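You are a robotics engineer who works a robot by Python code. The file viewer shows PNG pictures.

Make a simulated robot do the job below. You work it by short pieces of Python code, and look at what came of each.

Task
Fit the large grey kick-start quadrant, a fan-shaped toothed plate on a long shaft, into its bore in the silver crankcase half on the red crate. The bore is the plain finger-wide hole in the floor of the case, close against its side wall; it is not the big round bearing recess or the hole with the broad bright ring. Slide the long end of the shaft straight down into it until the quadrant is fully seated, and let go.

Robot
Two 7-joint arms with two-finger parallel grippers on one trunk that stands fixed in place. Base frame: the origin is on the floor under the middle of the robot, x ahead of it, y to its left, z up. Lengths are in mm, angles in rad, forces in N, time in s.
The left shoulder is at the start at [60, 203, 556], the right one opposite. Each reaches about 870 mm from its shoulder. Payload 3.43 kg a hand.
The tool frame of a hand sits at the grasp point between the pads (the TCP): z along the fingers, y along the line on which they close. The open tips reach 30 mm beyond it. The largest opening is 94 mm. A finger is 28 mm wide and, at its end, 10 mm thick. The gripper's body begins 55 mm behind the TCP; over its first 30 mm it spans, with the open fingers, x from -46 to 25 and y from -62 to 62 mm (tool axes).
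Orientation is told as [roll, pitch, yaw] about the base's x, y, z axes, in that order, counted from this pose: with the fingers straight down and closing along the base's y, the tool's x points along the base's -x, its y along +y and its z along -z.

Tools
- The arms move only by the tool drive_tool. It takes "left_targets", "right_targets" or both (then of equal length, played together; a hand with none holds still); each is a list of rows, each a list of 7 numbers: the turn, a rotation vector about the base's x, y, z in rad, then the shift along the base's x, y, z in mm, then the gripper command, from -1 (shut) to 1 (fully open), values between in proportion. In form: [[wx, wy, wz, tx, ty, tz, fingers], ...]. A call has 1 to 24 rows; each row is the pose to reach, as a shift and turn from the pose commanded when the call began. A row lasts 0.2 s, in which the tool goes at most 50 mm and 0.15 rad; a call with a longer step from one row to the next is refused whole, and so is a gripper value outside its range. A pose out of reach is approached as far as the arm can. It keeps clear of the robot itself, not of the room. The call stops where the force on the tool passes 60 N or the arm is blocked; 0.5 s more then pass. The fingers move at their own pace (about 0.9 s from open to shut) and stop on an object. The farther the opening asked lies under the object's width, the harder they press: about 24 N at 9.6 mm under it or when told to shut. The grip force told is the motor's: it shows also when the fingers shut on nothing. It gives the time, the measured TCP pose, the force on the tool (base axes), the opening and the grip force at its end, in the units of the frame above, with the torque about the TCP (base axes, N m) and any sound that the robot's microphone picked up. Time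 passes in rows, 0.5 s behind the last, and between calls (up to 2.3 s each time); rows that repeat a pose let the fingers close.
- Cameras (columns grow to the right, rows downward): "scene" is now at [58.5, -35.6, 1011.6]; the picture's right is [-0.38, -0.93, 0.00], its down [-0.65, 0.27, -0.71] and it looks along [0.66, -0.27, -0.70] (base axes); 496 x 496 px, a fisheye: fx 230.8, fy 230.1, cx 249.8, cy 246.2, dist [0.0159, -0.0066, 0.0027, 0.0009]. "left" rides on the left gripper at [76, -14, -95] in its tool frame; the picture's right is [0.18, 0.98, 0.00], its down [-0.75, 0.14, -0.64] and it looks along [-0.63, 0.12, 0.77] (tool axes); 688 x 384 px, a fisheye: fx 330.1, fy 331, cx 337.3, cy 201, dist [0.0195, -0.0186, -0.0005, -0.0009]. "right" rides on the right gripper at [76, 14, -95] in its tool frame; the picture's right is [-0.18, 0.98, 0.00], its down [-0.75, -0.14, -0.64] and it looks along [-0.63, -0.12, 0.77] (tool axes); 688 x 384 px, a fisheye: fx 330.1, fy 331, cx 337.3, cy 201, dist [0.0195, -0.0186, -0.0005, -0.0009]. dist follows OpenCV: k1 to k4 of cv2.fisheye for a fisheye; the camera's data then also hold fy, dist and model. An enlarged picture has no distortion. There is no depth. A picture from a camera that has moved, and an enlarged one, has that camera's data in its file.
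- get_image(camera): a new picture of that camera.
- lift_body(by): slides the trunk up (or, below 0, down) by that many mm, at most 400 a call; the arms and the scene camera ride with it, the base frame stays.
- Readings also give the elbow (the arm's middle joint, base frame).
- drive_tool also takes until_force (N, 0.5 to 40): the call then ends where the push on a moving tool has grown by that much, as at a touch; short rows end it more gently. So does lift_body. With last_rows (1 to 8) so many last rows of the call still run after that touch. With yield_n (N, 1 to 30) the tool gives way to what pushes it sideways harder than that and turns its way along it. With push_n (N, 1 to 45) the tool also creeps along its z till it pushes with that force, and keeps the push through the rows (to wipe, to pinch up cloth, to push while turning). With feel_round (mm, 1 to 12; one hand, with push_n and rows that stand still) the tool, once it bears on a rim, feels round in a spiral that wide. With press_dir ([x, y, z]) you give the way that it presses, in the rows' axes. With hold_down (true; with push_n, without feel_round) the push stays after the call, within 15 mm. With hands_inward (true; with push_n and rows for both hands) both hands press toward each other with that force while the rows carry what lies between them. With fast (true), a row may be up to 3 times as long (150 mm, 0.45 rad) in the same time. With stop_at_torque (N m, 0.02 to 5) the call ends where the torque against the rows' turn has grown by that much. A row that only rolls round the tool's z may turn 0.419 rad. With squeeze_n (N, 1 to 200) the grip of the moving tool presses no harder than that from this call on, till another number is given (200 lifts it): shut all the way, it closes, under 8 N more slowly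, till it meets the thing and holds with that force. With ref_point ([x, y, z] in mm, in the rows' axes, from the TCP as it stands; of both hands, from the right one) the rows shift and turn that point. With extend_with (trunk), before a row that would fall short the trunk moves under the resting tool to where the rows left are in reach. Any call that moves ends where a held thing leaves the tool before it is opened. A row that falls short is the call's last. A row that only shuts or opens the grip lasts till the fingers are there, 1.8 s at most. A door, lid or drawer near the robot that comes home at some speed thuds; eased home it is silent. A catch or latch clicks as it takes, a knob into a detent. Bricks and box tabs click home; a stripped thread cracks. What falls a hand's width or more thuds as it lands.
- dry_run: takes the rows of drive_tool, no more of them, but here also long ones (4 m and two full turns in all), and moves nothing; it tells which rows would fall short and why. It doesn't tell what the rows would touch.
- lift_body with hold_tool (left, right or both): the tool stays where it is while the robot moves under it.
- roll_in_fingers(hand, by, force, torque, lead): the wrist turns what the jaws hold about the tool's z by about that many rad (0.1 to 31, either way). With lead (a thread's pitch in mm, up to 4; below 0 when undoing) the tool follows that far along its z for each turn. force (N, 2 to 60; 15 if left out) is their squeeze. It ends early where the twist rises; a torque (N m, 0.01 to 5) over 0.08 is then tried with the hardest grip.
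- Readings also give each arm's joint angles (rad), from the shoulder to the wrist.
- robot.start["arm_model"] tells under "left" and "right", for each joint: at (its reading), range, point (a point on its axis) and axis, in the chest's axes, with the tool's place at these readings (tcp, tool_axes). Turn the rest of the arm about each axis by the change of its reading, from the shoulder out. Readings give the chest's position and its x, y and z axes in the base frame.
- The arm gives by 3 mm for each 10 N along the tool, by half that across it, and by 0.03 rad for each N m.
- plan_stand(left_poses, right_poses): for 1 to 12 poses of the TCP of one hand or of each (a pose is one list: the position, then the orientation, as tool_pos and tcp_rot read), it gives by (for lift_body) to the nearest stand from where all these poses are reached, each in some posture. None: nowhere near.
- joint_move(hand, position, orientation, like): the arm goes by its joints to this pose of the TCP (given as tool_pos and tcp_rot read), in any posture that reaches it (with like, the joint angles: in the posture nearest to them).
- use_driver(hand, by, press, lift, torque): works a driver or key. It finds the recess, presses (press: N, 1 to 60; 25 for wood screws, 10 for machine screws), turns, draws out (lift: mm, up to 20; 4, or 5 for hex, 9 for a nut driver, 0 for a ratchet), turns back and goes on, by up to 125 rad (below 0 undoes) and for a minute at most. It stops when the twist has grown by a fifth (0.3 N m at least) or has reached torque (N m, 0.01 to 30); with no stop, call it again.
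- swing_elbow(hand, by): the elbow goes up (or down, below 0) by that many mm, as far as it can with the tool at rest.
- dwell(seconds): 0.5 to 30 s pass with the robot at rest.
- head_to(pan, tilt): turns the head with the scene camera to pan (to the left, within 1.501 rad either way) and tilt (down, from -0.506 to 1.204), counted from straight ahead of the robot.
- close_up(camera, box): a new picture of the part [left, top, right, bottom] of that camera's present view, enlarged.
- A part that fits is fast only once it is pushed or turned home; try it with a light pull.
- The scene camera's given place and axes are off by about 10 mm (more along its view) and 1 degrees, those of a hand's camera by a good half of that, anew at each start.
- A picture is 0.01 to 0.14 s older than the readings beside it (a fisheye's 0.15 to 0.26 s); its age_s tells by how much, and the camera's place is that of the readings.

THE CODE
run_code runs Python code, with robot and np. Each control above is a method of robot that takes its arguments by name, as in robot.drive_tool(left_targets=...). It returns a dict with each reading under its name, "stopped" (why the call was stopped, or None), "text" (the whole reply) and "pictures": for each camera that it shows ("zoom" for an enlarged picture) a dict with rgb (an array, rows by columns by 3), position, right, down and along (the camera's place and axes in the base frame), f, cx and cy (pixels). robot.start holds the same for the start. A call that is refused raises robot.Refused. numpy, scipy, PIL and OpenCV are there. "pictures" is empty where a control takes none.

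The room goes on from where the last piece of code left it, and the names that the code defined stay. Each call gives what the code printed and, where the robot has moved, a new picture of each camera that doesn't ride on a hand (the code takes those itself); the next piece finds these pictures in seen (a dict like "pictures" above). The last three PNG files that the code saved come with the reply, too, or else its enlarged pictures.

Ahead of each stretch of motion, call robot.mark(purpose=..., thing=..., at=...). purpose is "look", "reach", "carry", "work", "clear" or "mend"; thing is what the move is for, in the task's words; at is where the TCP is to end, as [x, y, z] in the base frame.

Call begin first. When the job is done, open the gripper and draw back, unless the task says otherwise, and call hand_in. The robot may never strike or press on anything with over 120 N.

Request:
begin()

```text
The code runs in /workdir/runs/start0.
t: 0.0
left_tool_pos: [600.5, 169.9, 424.4]
left_tcp_rot: [0.001, 0.001, 0.0]
left_contact_force: [0.7, -1.5, 0.0]
left_torque: [0.01, 0.0, 0.0]
left_width: 94.0
left_grip_force: 0.1
left_joint angles: [-0.138, 0.771, -0.051, 1.438, -0.375, 1.0, 0.316]
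left_elbow: [323.0, 246.6, 774.6]
right_tool_pos: [543.6, -335.4, 448.5]
right_tcp_rot: [-0.001, 0.0, 0.0]
right_contact_force: [0.9, 0.2, 0.2]
right_torque: [0.01, 0.03, 0.0]
right_width: 93.9
right_grip_force: 0.0
right_joint angles: [0.37, 0.539, 0.262, 1.607, -0.569, 1.03, 0.157]
right_elbow: [256.7, -358.7, 791.4]
trunk travel left (down, up): [-111.0, 139.0]
chest position: [1.2, 0.1, 555.0]
chest axes: [[1.0, -0.0002, -0.0031], [0.0002, 1.0, 0.0006], [0.0031, -0.0006, 1.0]]
head pan, tilt: [-0.389, 0.778]
at 0 s; pictures: scene
```

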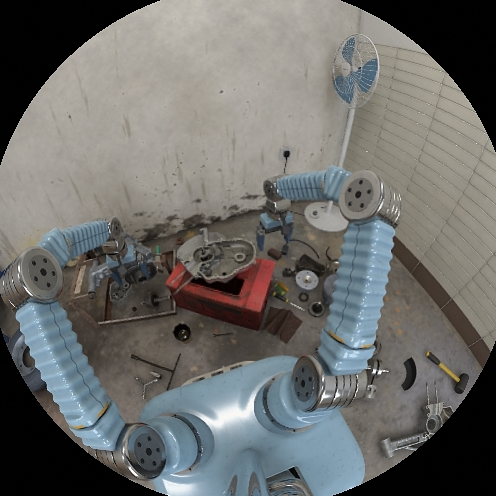

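```python
from PIL import Image
import cv2
print(robot.start.keys())
def sv(p,name,scale=1):
    im=Image.fromarray(np.asarray(p['rgb']).astype(np.uint8))
    if scale!=1: im=im.resize((int(im.width*scale),int(im.height*scale)),Image.LANCZOS)
    im.save(name)
r=robot.close_up(camera='scene',box=[160,205,290,335]); z0=r['pictures']['zoom']; sv(z0,'z0.png')
print({k:v for k,v in z0.items() if k!='rgb'},z0['rgb'].shape)
L0=robot.get_image(camera='left')['pictures']['left']; sv(L0,'l0.png',1.5)
R0=robot.get_image(camera='right')['pictures']['right']; sv(R0,'r0.png',1.5)
print({k:v for k,v in L0.items() if k!='rgb'})
print({k:v for k,v in R0.items() if k!='rgb'})
```

```text
dict_keys(['stopped', 'text', 't', 'left_tool_pos', 'left_tcp_rot', 'left_contact_force', 'left_torque', 'left_width', 'left_grip_force', 'left_joint angles', 'left_elbow', 'right_tool_pos', 'right_tcp_rot', 'right_contact_force', 'right_torque', 'right_width', 'right_grip_force', 'right_joint angles', 'right_elbow', 'trunk travel left (down, up)', 'chest position', 'chest axes', 'head pan, tilt', 'pictures', 'arm_model'])
{'position': array([  58.5,  -35.6, 1011.6]), 'right': array([-3.799e-01, -9.250e-01,  6.000e-04]), 'down': array([-0.6522,  0.2674, -0.7093]), 'along': array([ 0.6559, -0.2699, -0.7049]), 'f': 802.7, 'cx': 346.8, 'cy': 152.5, 'age_s': 0.19} (496, 496, 3)
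{'position': array([524.2, 156.2, 519.5]), 'right': array([-1.842e-01,  9.829e-01, -1.000e-04]), 'down': array([0.7534, 0.1412, 0.6423]), 'along': array([ 0.6313,  0.1183, -0.7664]), 'f': 330.1, 'cx': 337.3, 'cy': 201.0, 'fy': 331.0, 'dist': array([ 0.0195, -0.0186, -0.0005, -0.0009]), 'model': 'fisheye', 'age_s': 0.21}
{'position': array([ 467.7, -321.1,  544.6]), 'right': array([1.855e-01, 9.826e-01, 5.000e-04]), 'down': array([ 0.7543, -0.1427,  0.6408]), 'along': array([ 0.6297, -0.1185, -0.7677]), 'f': 330.1, 'cx': 337.3, 'cy': 201.0, 'fy': 331.0, 'dist': array([ 0.0195, -0.0186, -0.0005, -0.0009]), 'model': 'fisheye', 'age_s': 0.228}
at 0 s; pictures: z0.png, l0.png, r0.png
```

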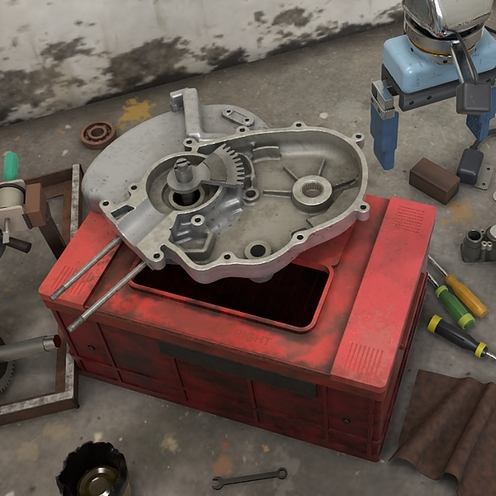

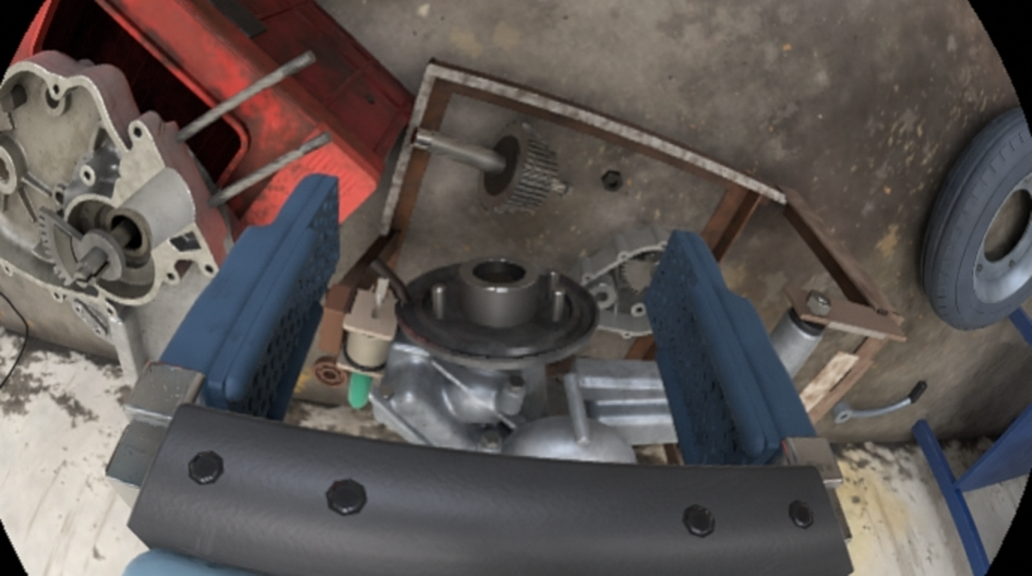

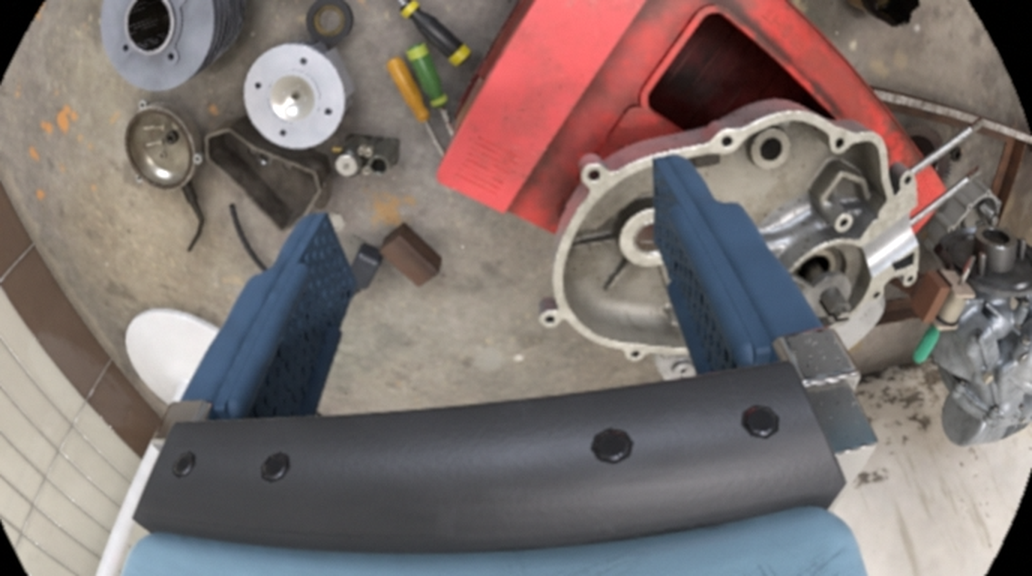

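```python
z1=robot.close_up(camera='scene',box=[180,220,262,302])['pictures']['zoom']; sv(z1,'z1.png',2)
zl=robot.close_up(camera='left',box=[0,30,190,220])['pictures']['zoom']; sv(zl,'zl.png',2)
zr=robot.close_up(camera='right',box=[440,55,630,245])['pictures']['zoom']; sv(zr,'zr.png',2)
for z in (z1,zl,zr): print({k:v for k,v in z.items() if k!='rgb'},z['rgb'].shape)
```

```text
{'position': array([  58.5,  -35.6, 1011.6]), 'right': array([-3.799e-01, -9.250e-01,  6.000e-04]), 'down': array([-0.6522,  0.2674, -0.7093]), 'along': array([ 0.6559, -0.2699, -0.7049]), 'f': 1331.5, 'cx': 423.3, 'cy': 156.5, 'age_s': 0.19} (496, 496, 3)
{'position': array([524.2, 156.2, 519.5]), 'right': array([-1.842e-01,  9.829e-01, -1.000e-04]), 'down': array([0.7534, 0.1412, 0.6423]), 'along': array([ 0.6313,  0.1183, -0.7664]), 'f': 307.5, 'cx': 659.4, 'cy': 659.4, 'age_s': 0.21} (688, 688, 3)
{'position': array([ 467.7, -321.1,  544.6]), 'right': array([1.855e-01, 9.826e-01, 5.000e-04]), 'down': array([ 0.7543, -0.1427,  0.6408]), 'along': array([ 0.6297, -0.1185, -0.7677]), 'f': 660.0, 'cx': -213.3, 'cy': 507.1, 'age_s': 0.228} (688, 688, 3)
at 0 s; pictures: z1.png, zl.png, zr.png
```

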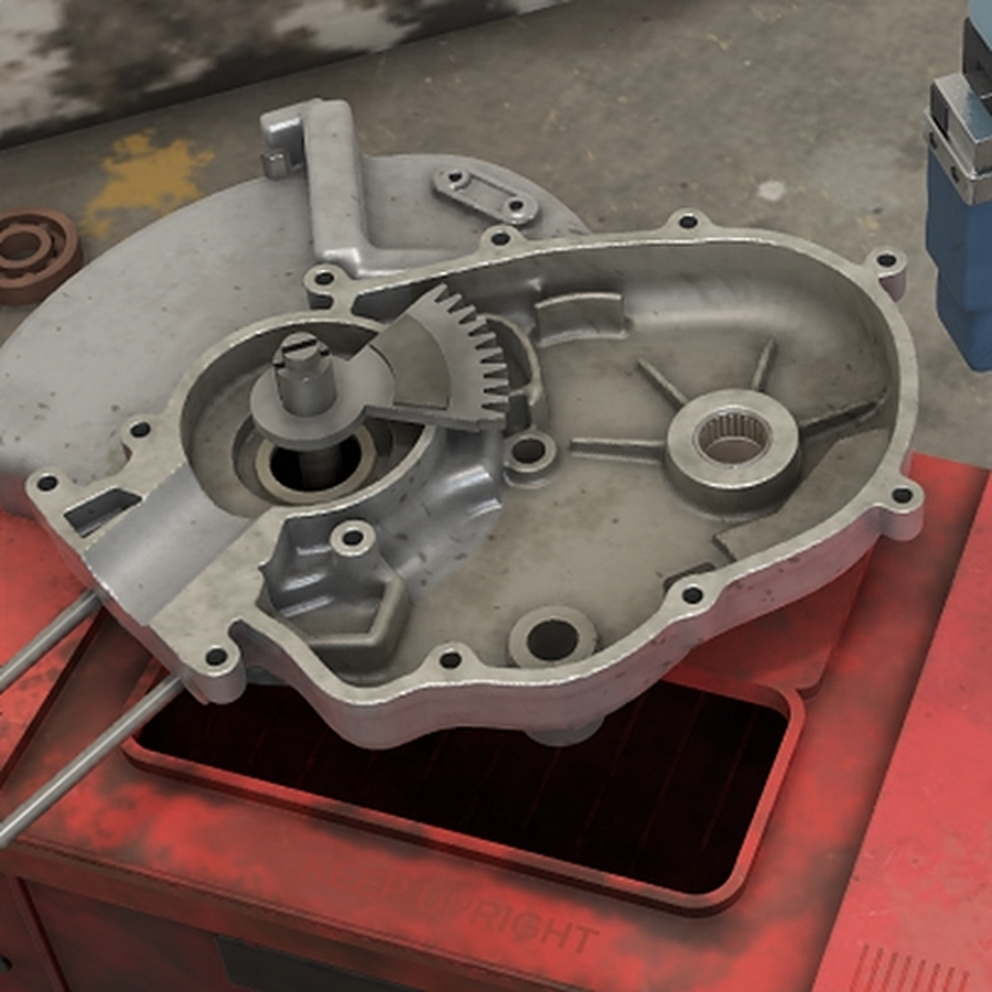

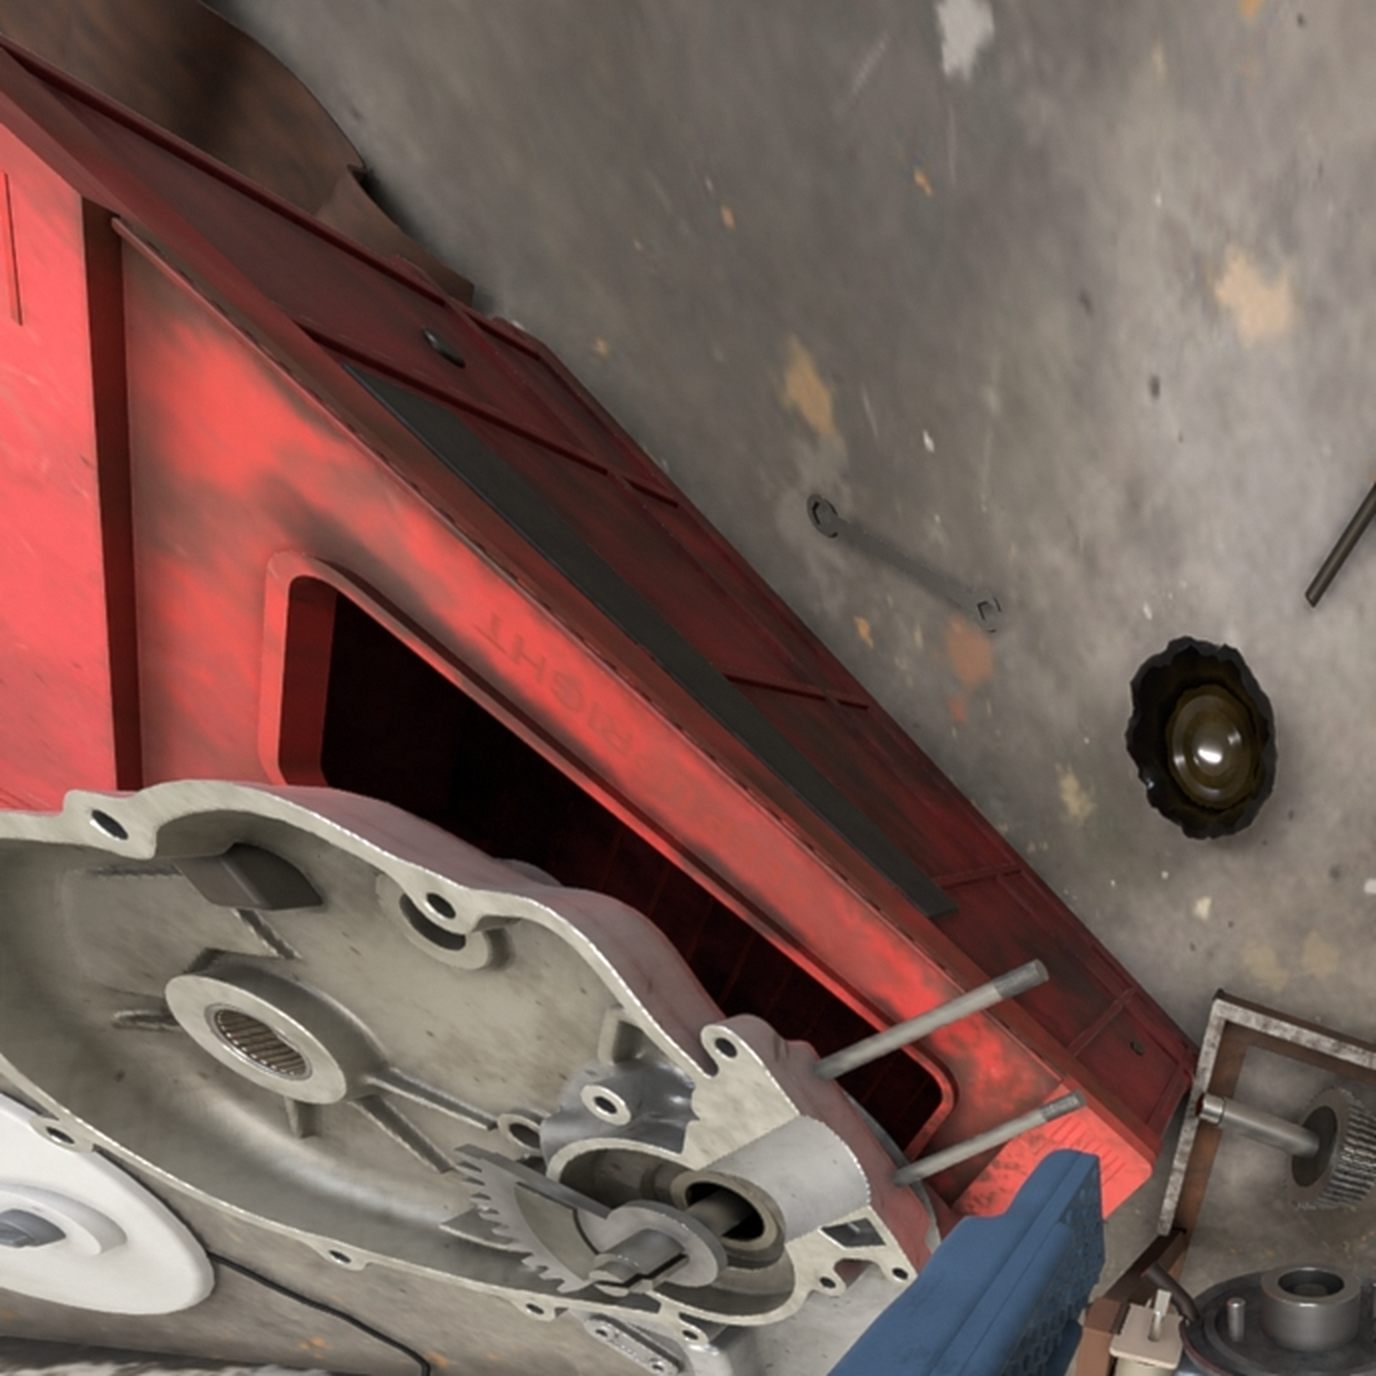

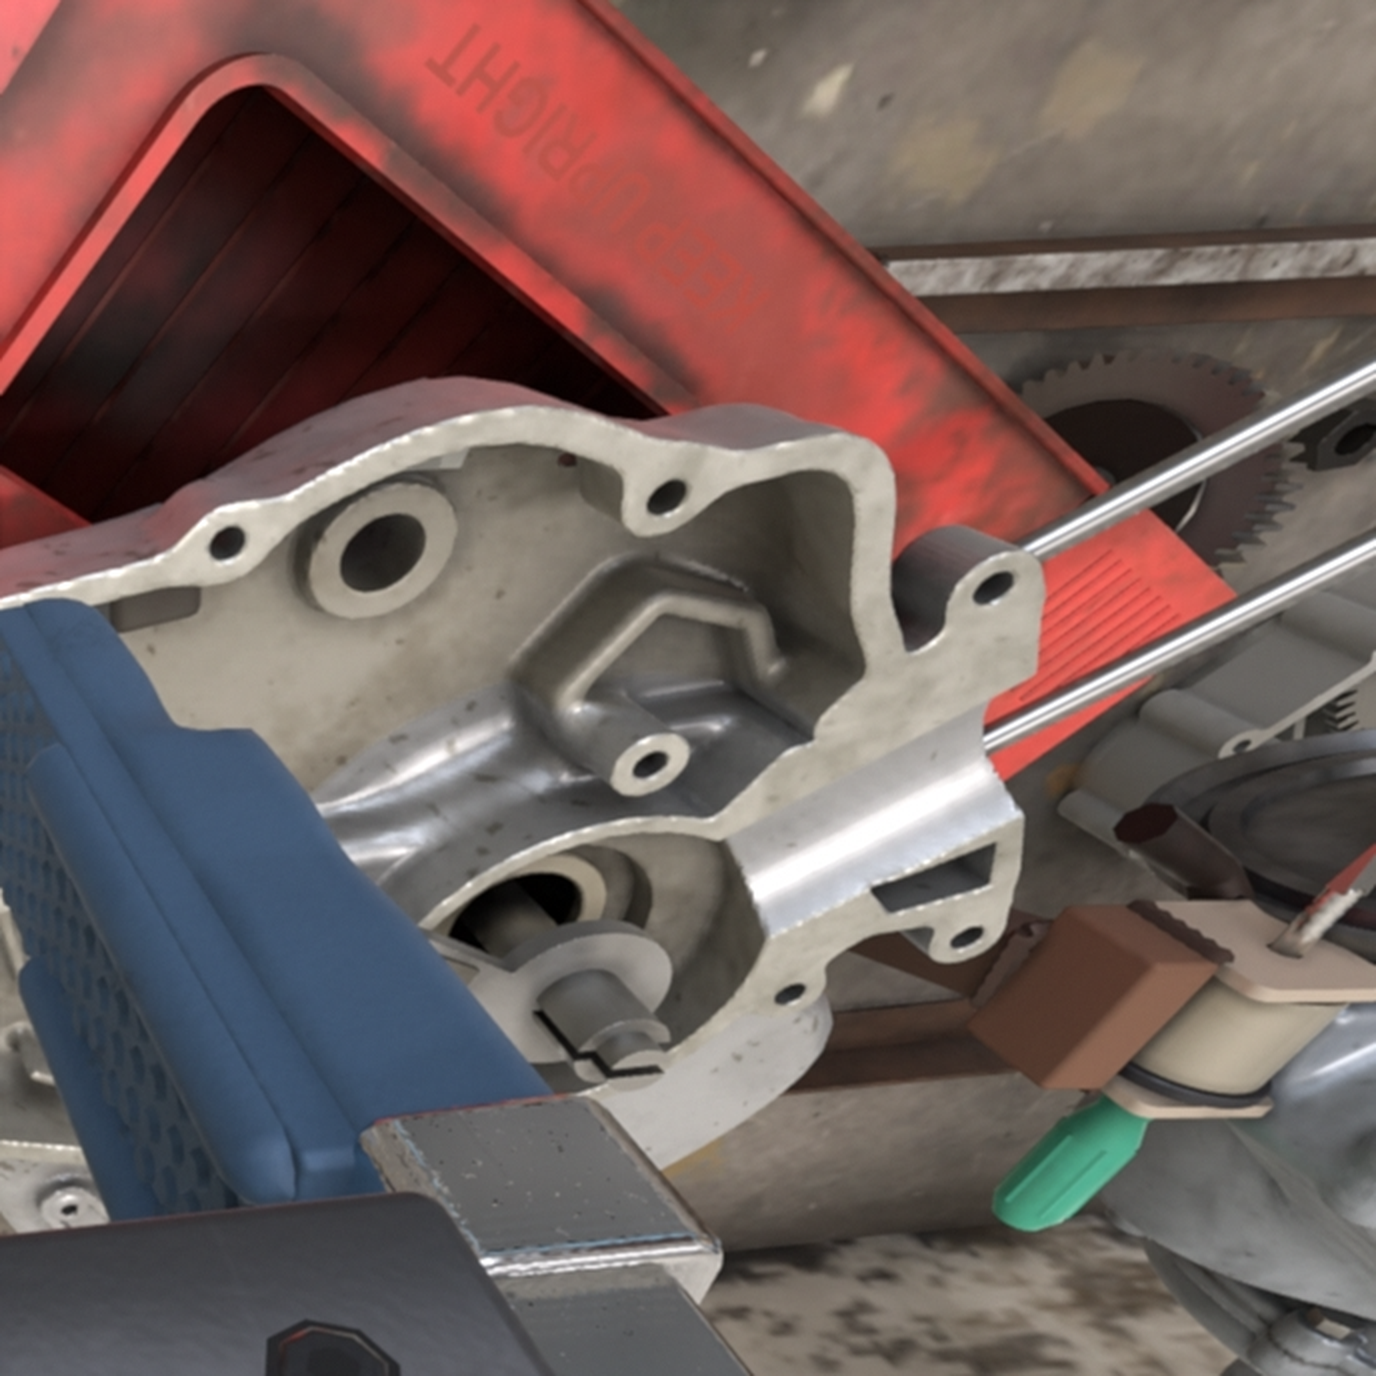

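```python
z2=robot.close_up(camera='scene',box=[192,238,232,278])['pictures']['zoom']; sv(z2,'z2.png',2)
zl2=robot.close_up(camera='left',box=[15,115,115,215])['pictures']['zoom']; sv(zl2,'zl2.png',1.5)
zr2=robot.close_up(camera='right',box=[510,150,590,230])['pictures']['zoom']; sv(zr2,'zr2.png',1.5)
for z in (z2,zl2,zr2): print({k:v for k,v in z.items() if k!='rgb'},z['rgb'].shape)
def ray(p,u,v):
    x=(u-p['cx'])/p['f']; y=(v-p['cy'])/p.get('fy',p['f'])
    if p.get('model')=='fisheye':
        td=np.hypot(x,y); th=td; k=p['dist']
        for _ in range(20):
            th=td/(1+k[0]*th**2+k[1]*th**4+k[2]*th**6+k[3]*th**8)
        d=np.array([np.sin(th)*x/td,np.sin(th)*y/td,np.cos(th)])
    else: d=np.array([x,y,1.])
    d=d[0]*np.array(p['right'])+d[1]*np.array(p['down'])+d[2]*np.array(p['along'])
    return np.array(p['position'],float),d/np.linalg.norm(d)
def proj(p,X):
    d=np.array(X,float)-p['position']; x,y,z=d@p['right'],d@p['down'],d@p['along']
    if p.get('model')=='fisheye':
        r=np.hypot(x,y); th=np.arctan2(r,z); k=p['dist']; td=th*(1+k[0]*th**2+k[1]*th**4+k[2]*th**6+k[3]*th**8)
        return np.stack([p['cx']+p['f']*td*x/r,p['cy']+p['fy']*td*y/r],-1)
    return np.stack([p['cx']+p['f']*x/z,p['cy']+p['f']*y/z],-1)
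def tri(obs):
    A=np.zeros((3,3));b=np.zeros(3);rs=[ray(*o) for o in obs]
    for o,d in rs:
        M=np.eye(3)-np.outer(d,d);A+=M;b+=M@o
    X=np.linalg.solve(A,b)
    return X.round(1),[round(float(np.linalg.norm(np.cross(X-o,d))),1) for o,d in rs]
def onz(p,u,v,z):
    o,d=ray(p,u,v); return o+d*(z-o[2])/d[2]
def h(p,u,v,s=2): return (p,(u+.5)/s-.5,(v+.5)/s-.5)
pts={'holeA':[h(z1,692,595),h(zl,108,824),h(zr,227,542)],
'holeB':[h(z1,450,660),h(zl,438,906),h(zr,667,496)],
'holeC':[h(z1,216,656),h(zl,724,1045),h(zr,993,586)],
'boss':[h(z1,352,537),h(zl,604,1103),h(zr,651,764)],
'holeD':[h(z1,47,483),h(zl,901,1274),h(zr,966,937)],
'holeE':[h(z1,140,429),h(zl,829,1282),h(zr,791,993)],
'bore':[h(z1,552,640),h(zr,382,553)],
}
for k,o in pts.items():
    print(k,tri(o), [tri([o[i],o[j]]) for i,j in ((0,1),(0,2),(1,2))] if len(o)==3 else '')
```

```text
{'position': array([  58.5,  -35.6, 1011.6]), 'right': array([-3.799e-01, -9.250e-01,  6.000e-04]), 'down': array([-0.6522,  0.2674, -0.7093]), 'along': array([ 0.6559, -0.2699, -0.7049]), 'f': 1850.3, 'cx': 557.2, 'cy': 150.2, 'age_s': 0.19} (496, 496, 3)
{'position': array([524.2, 156.2, 519.5]), 'right': array([-1.842e-01,  9.829e-01, -1.000e-04]), 'down': array([0.7534, 0.1412, 0.6423]), 'along': array([ 0.6313,  0.1183, -0.7664]), 'f': 917.2, 'cx': 1415.2, 'cy': 502.8, 'age_s': 0.21} (688, 688, 3)
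{'position': array([ 467.7, -321.1,  544.6]), 'right': array([1.855e-01, 9.826e-01, 5.000e-04]), 'down': array([ 0.7543, -0.1427,  0.6408]), 'along': array([ 0.6297, -0.1185, -0.7677]), 'f': 1763.9, 'cx': -1012.9, 'cy': 418.3, 'age_s': 0.228} (688, 688, 3)
holeA (array([ 600. , -207. ,  285.9]), [19.9, 7.4, 14.1]) [(array([ 605.1, -203.4,  291.2]), [13.1, 13.1]), (array([ 592.9, -210.2,  303.4]), [16.0, 16.0]), (array([ 593.7, -207.9,  275.9]), [3.9, 3.9])]
holeB (array([ 605.7, -122.4,  285.7]), [19.1, 6.8, 13.3]) [(array([ 609.1, -118.2,  293.2]), [12.4, 12.4]), (array([ 603.3, -126.2,  295.2]), [15.7, 15.7]), (array([ 599.5, -122.8,  276.6]), [3.4, 3.4])]
holeC (array([637.1, -49.7, 285.4]), [19.4, 7.6, 12.4]) [(array([638.1, -45.8, 295.2]), [13.1, 13.1]), (array([637.3, -52.8, 291.3]), [15.7, 15.7]), (array([631. , -49.6, 276.5]), [2.3, 2.3])]
boss (array([ 669.9, -105.5,  284.9]), [20.4, 7.7, 13.0]) [(array([ 672.5, -102.7,  292.3]), [13.9, 13.9]), (array([ 669.6, -107.9,  291.3]), [16.6, 16.6]), (array([ 663.5, -105.6,  276.2]), [2.6, 2.6])]
holeD (array([737.8, -11. , 283.5]), [19.9, 7.8, 12.1]) [(array([740.5, -10.3, 289.6]), [13.8, 13.8]), (array([739.9, -11.8, 286.9]), [16.0, 16.0]), (array([731.2, -10.5, 276. ]), [2.1, 2.1])]
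holeE (array([750.3, -47. , 283.2]), [20.8, 8.4, 12.5]) [(array([754.2, -46.9, 288.3]), [14.6, 14.6]), (array([752.7, -47.6, 286.7]), [16.6, 16.6]), (array([743.2, -46.6, 275.6]), [2.1, 2.1])]
bore (array([ 615.9, -164.9,  272.6]), [16.1, 16.1])
at 0 s; pictures: z2.png, zl2.png, zr2.png
```

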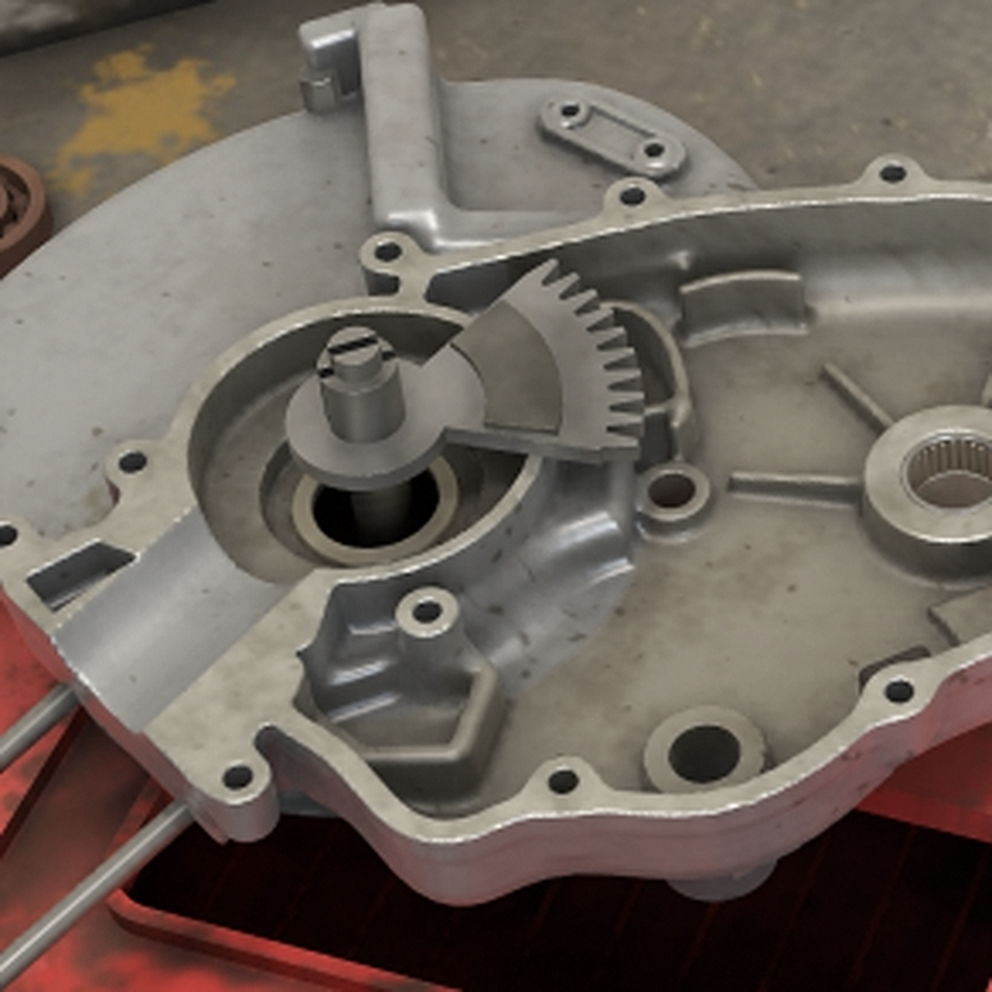

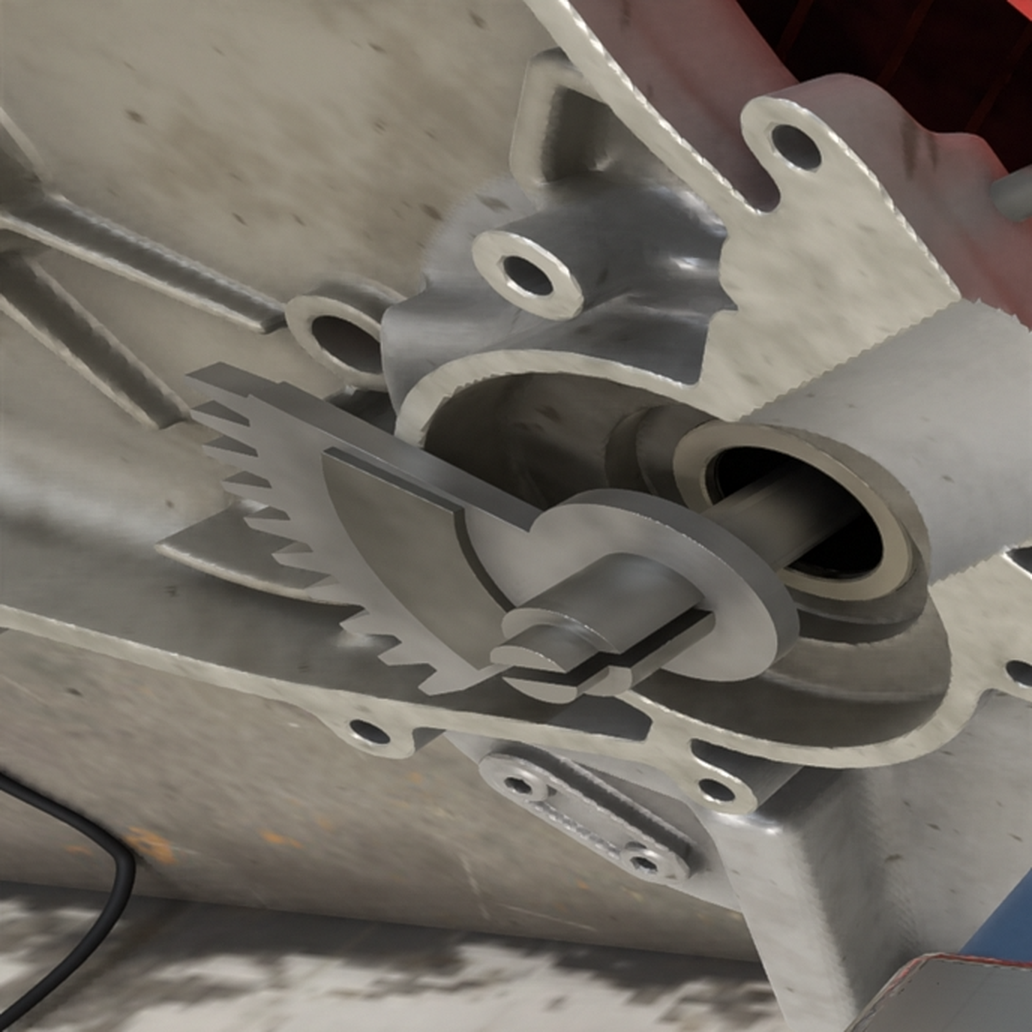

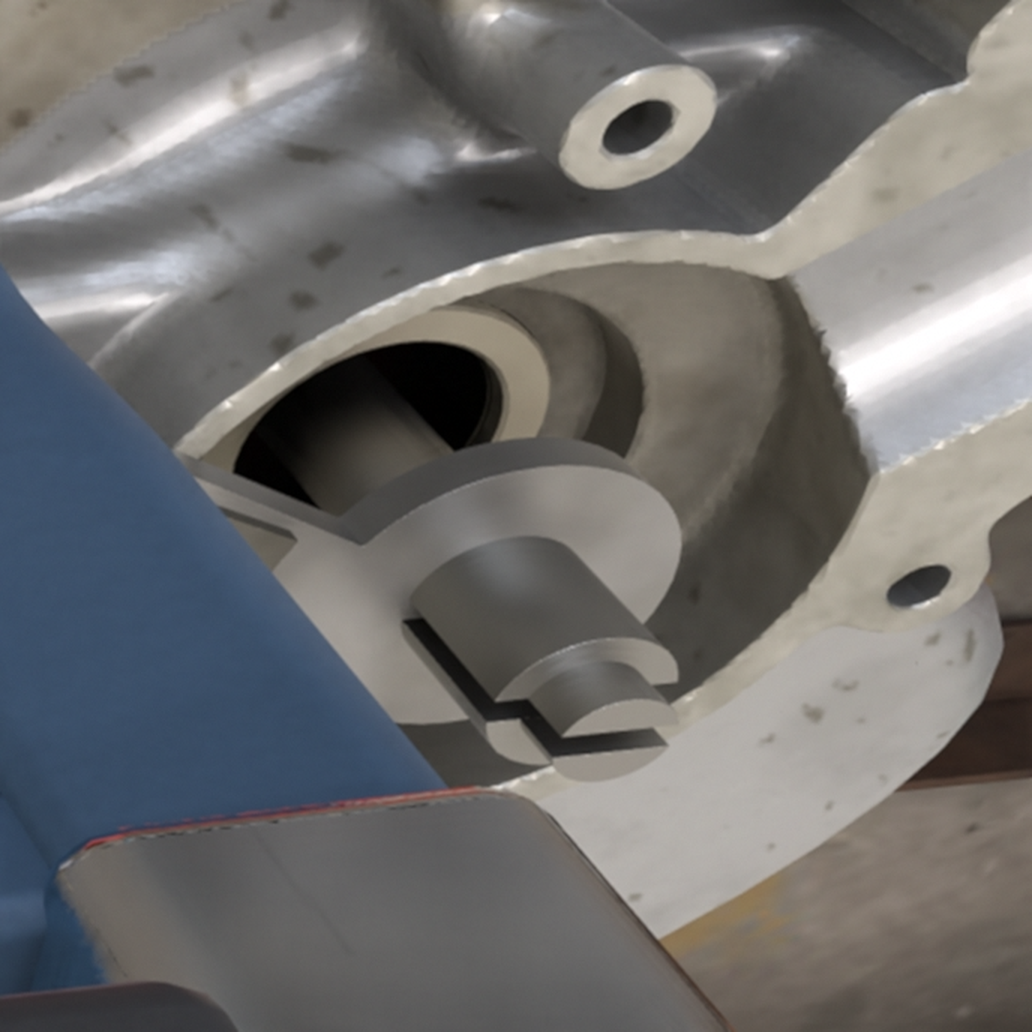

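```python
def g(p,u,v): return h(p,u,v,1.5)
q={'top':[g(zl2,535,675),g(zr2,610,740)],
'step':[g(zl2,567,652),g(zr2,581,702)],
'base':[g(zl2,648,596),g(zr2,497,600)],
'notch':[g(zl2,529,532),g(zr2,361,545)],
'boss':[g(zl2,527,275),g(zr2,638,127)],
'slotbase':[g(zl2,529,532),g(zr2,361,545)]}
for k,o in q.items(): print(k,tri(o))
def topview(p,z,x0=560,x1=800,y0=-330,y1=10,s=3):
    xs=np.arange(x1,x0,-1/s); ys=np.arange(y1,y0,-1/s)
    Y,X=np.meshgrid(ys,xs); P=np.stack([X,Y,np.full_like(X,z)],-1)
    uv=proj(p,P).astype(np.float32)
    im=cv2.remap(np.asarray(p['rgb']).astype(np.uint8),uv[...,0],uv[...,1],cv2.INTER_CUBIC)
    for x in range(int(np.ceil(x0/20)*20),int(x1)+1,20):
        r=int((x1-x)*s); cv2.line(im,(0,r),(12,r),(255,255,0),1); cv2.putText(im,str(x),(14,r+4),0,0.4,(255,255,0),1)
        for y in range(int(np.ceil(y0/20)*20),int(y1)+1,20): cv2.circle(im,(int((y1-y)*s),r),1,(255,255,0),-1)
    for y in range(int(np.ceil(y0/20)*20),int(y1)+1,20):
        c=int((y1-y)*s); cv2.line(im,(c,0),(c,12),(255,255,0),1); cv2.putText(im,str(y),(c-16,24),0,0.4,(255,255,0),1)
    return im
Image.fromarray(topview(z1,290,x0=560,x1=830,y0=-340,y1=20)).save('t1.png')
Image.fromarray(topview(zl2,288,x0=640,x1=800,y0=-200,y1=-20,s=5)).save('t2.png')
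Image.fromarray(topview(zr,276,x0=560,x1=760,y0=-240,y1=-20,s=5)).save('t3.png')
```

```text
top (array([ 728.9, -108.2,  310. ]), [2.8, 2.8])
step (array([ 728.5, -107.9,  303.4]), [2.7, 2.7])
base (array([ 727.9, -107.5,  284.7]), [2.8, 2.8])
notch (array([ 717.2, -125.4,  282.6]), [2.9, 2.9])
boss (array([ 664.2, -105.4,  275.9]), [2.9, 2.9])
slotbase (array([ 717.2, -125.4,  282.6]), [2.9, 2.9])
at 0 s; pictures: t1.png, t2.png, t3.png
```

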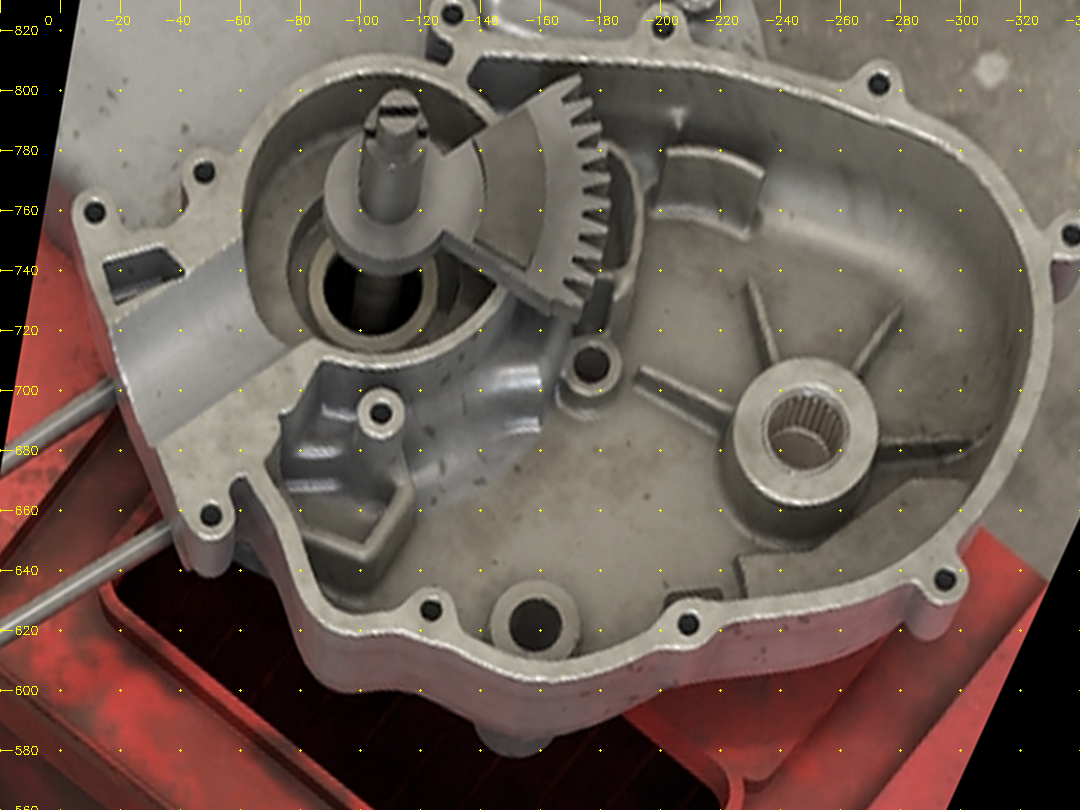

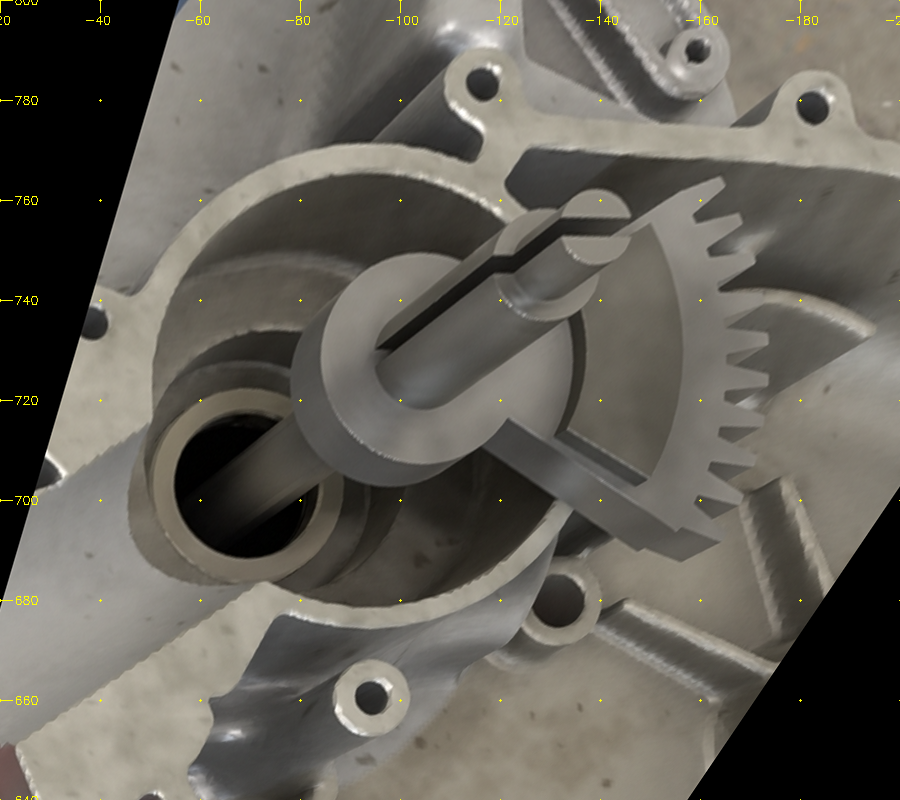

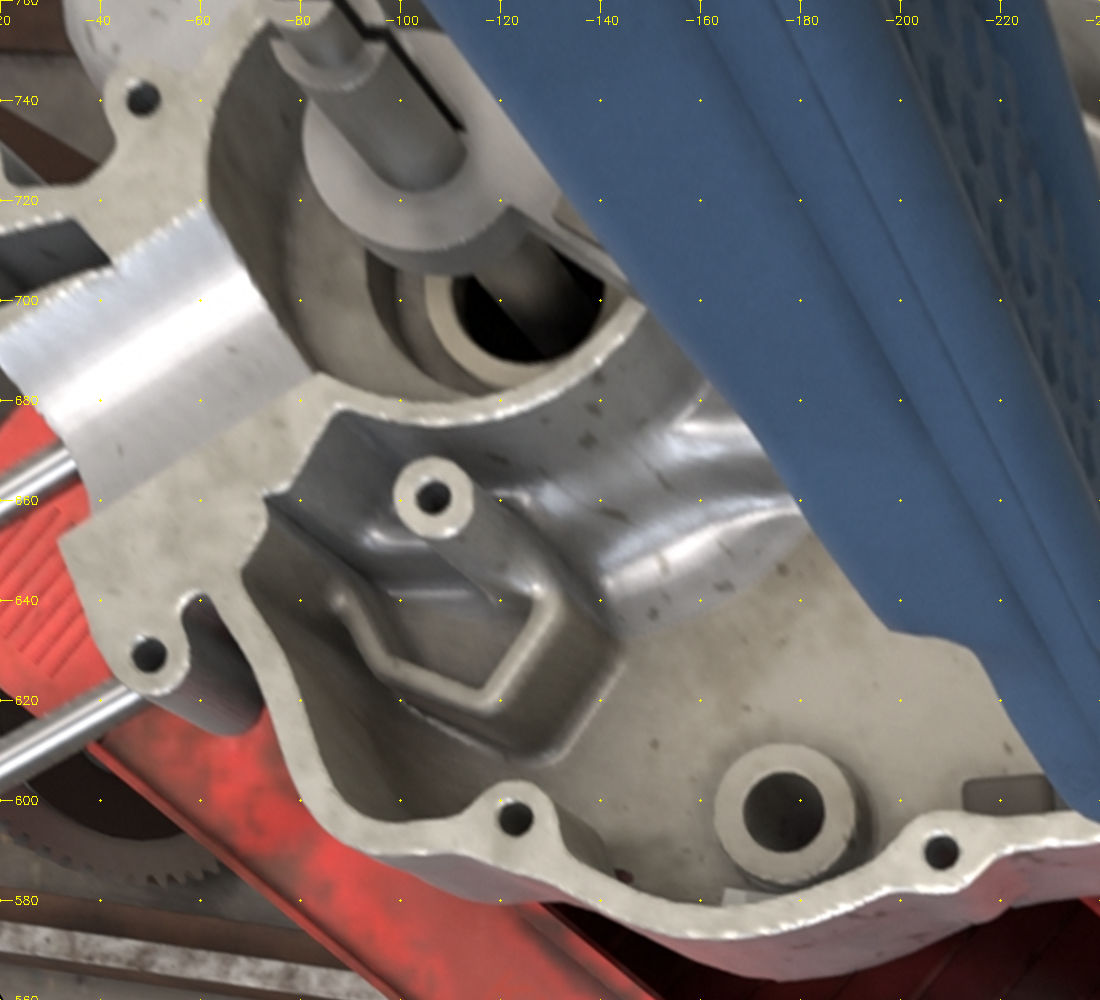

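```python
zl3=robot.close_up(camera='left',box=[0,35,90,125])['pictures']['zoom']; sv(zl3,'zl3.png',1.5)
zr3=robot.close_up(camera='right',box=[455,65,565,175])['pictures']['zoom']; sv(zr3,'zr3.png',1.5)
zr4=robot.close_up(camera='right',box=[350,90,510,250])['pictures']['zoom']; sv(zr4,'zr4.png',1.5)
```

```text
at 0 s; pictures: zl3.png, zr3.png, zr4.png
```

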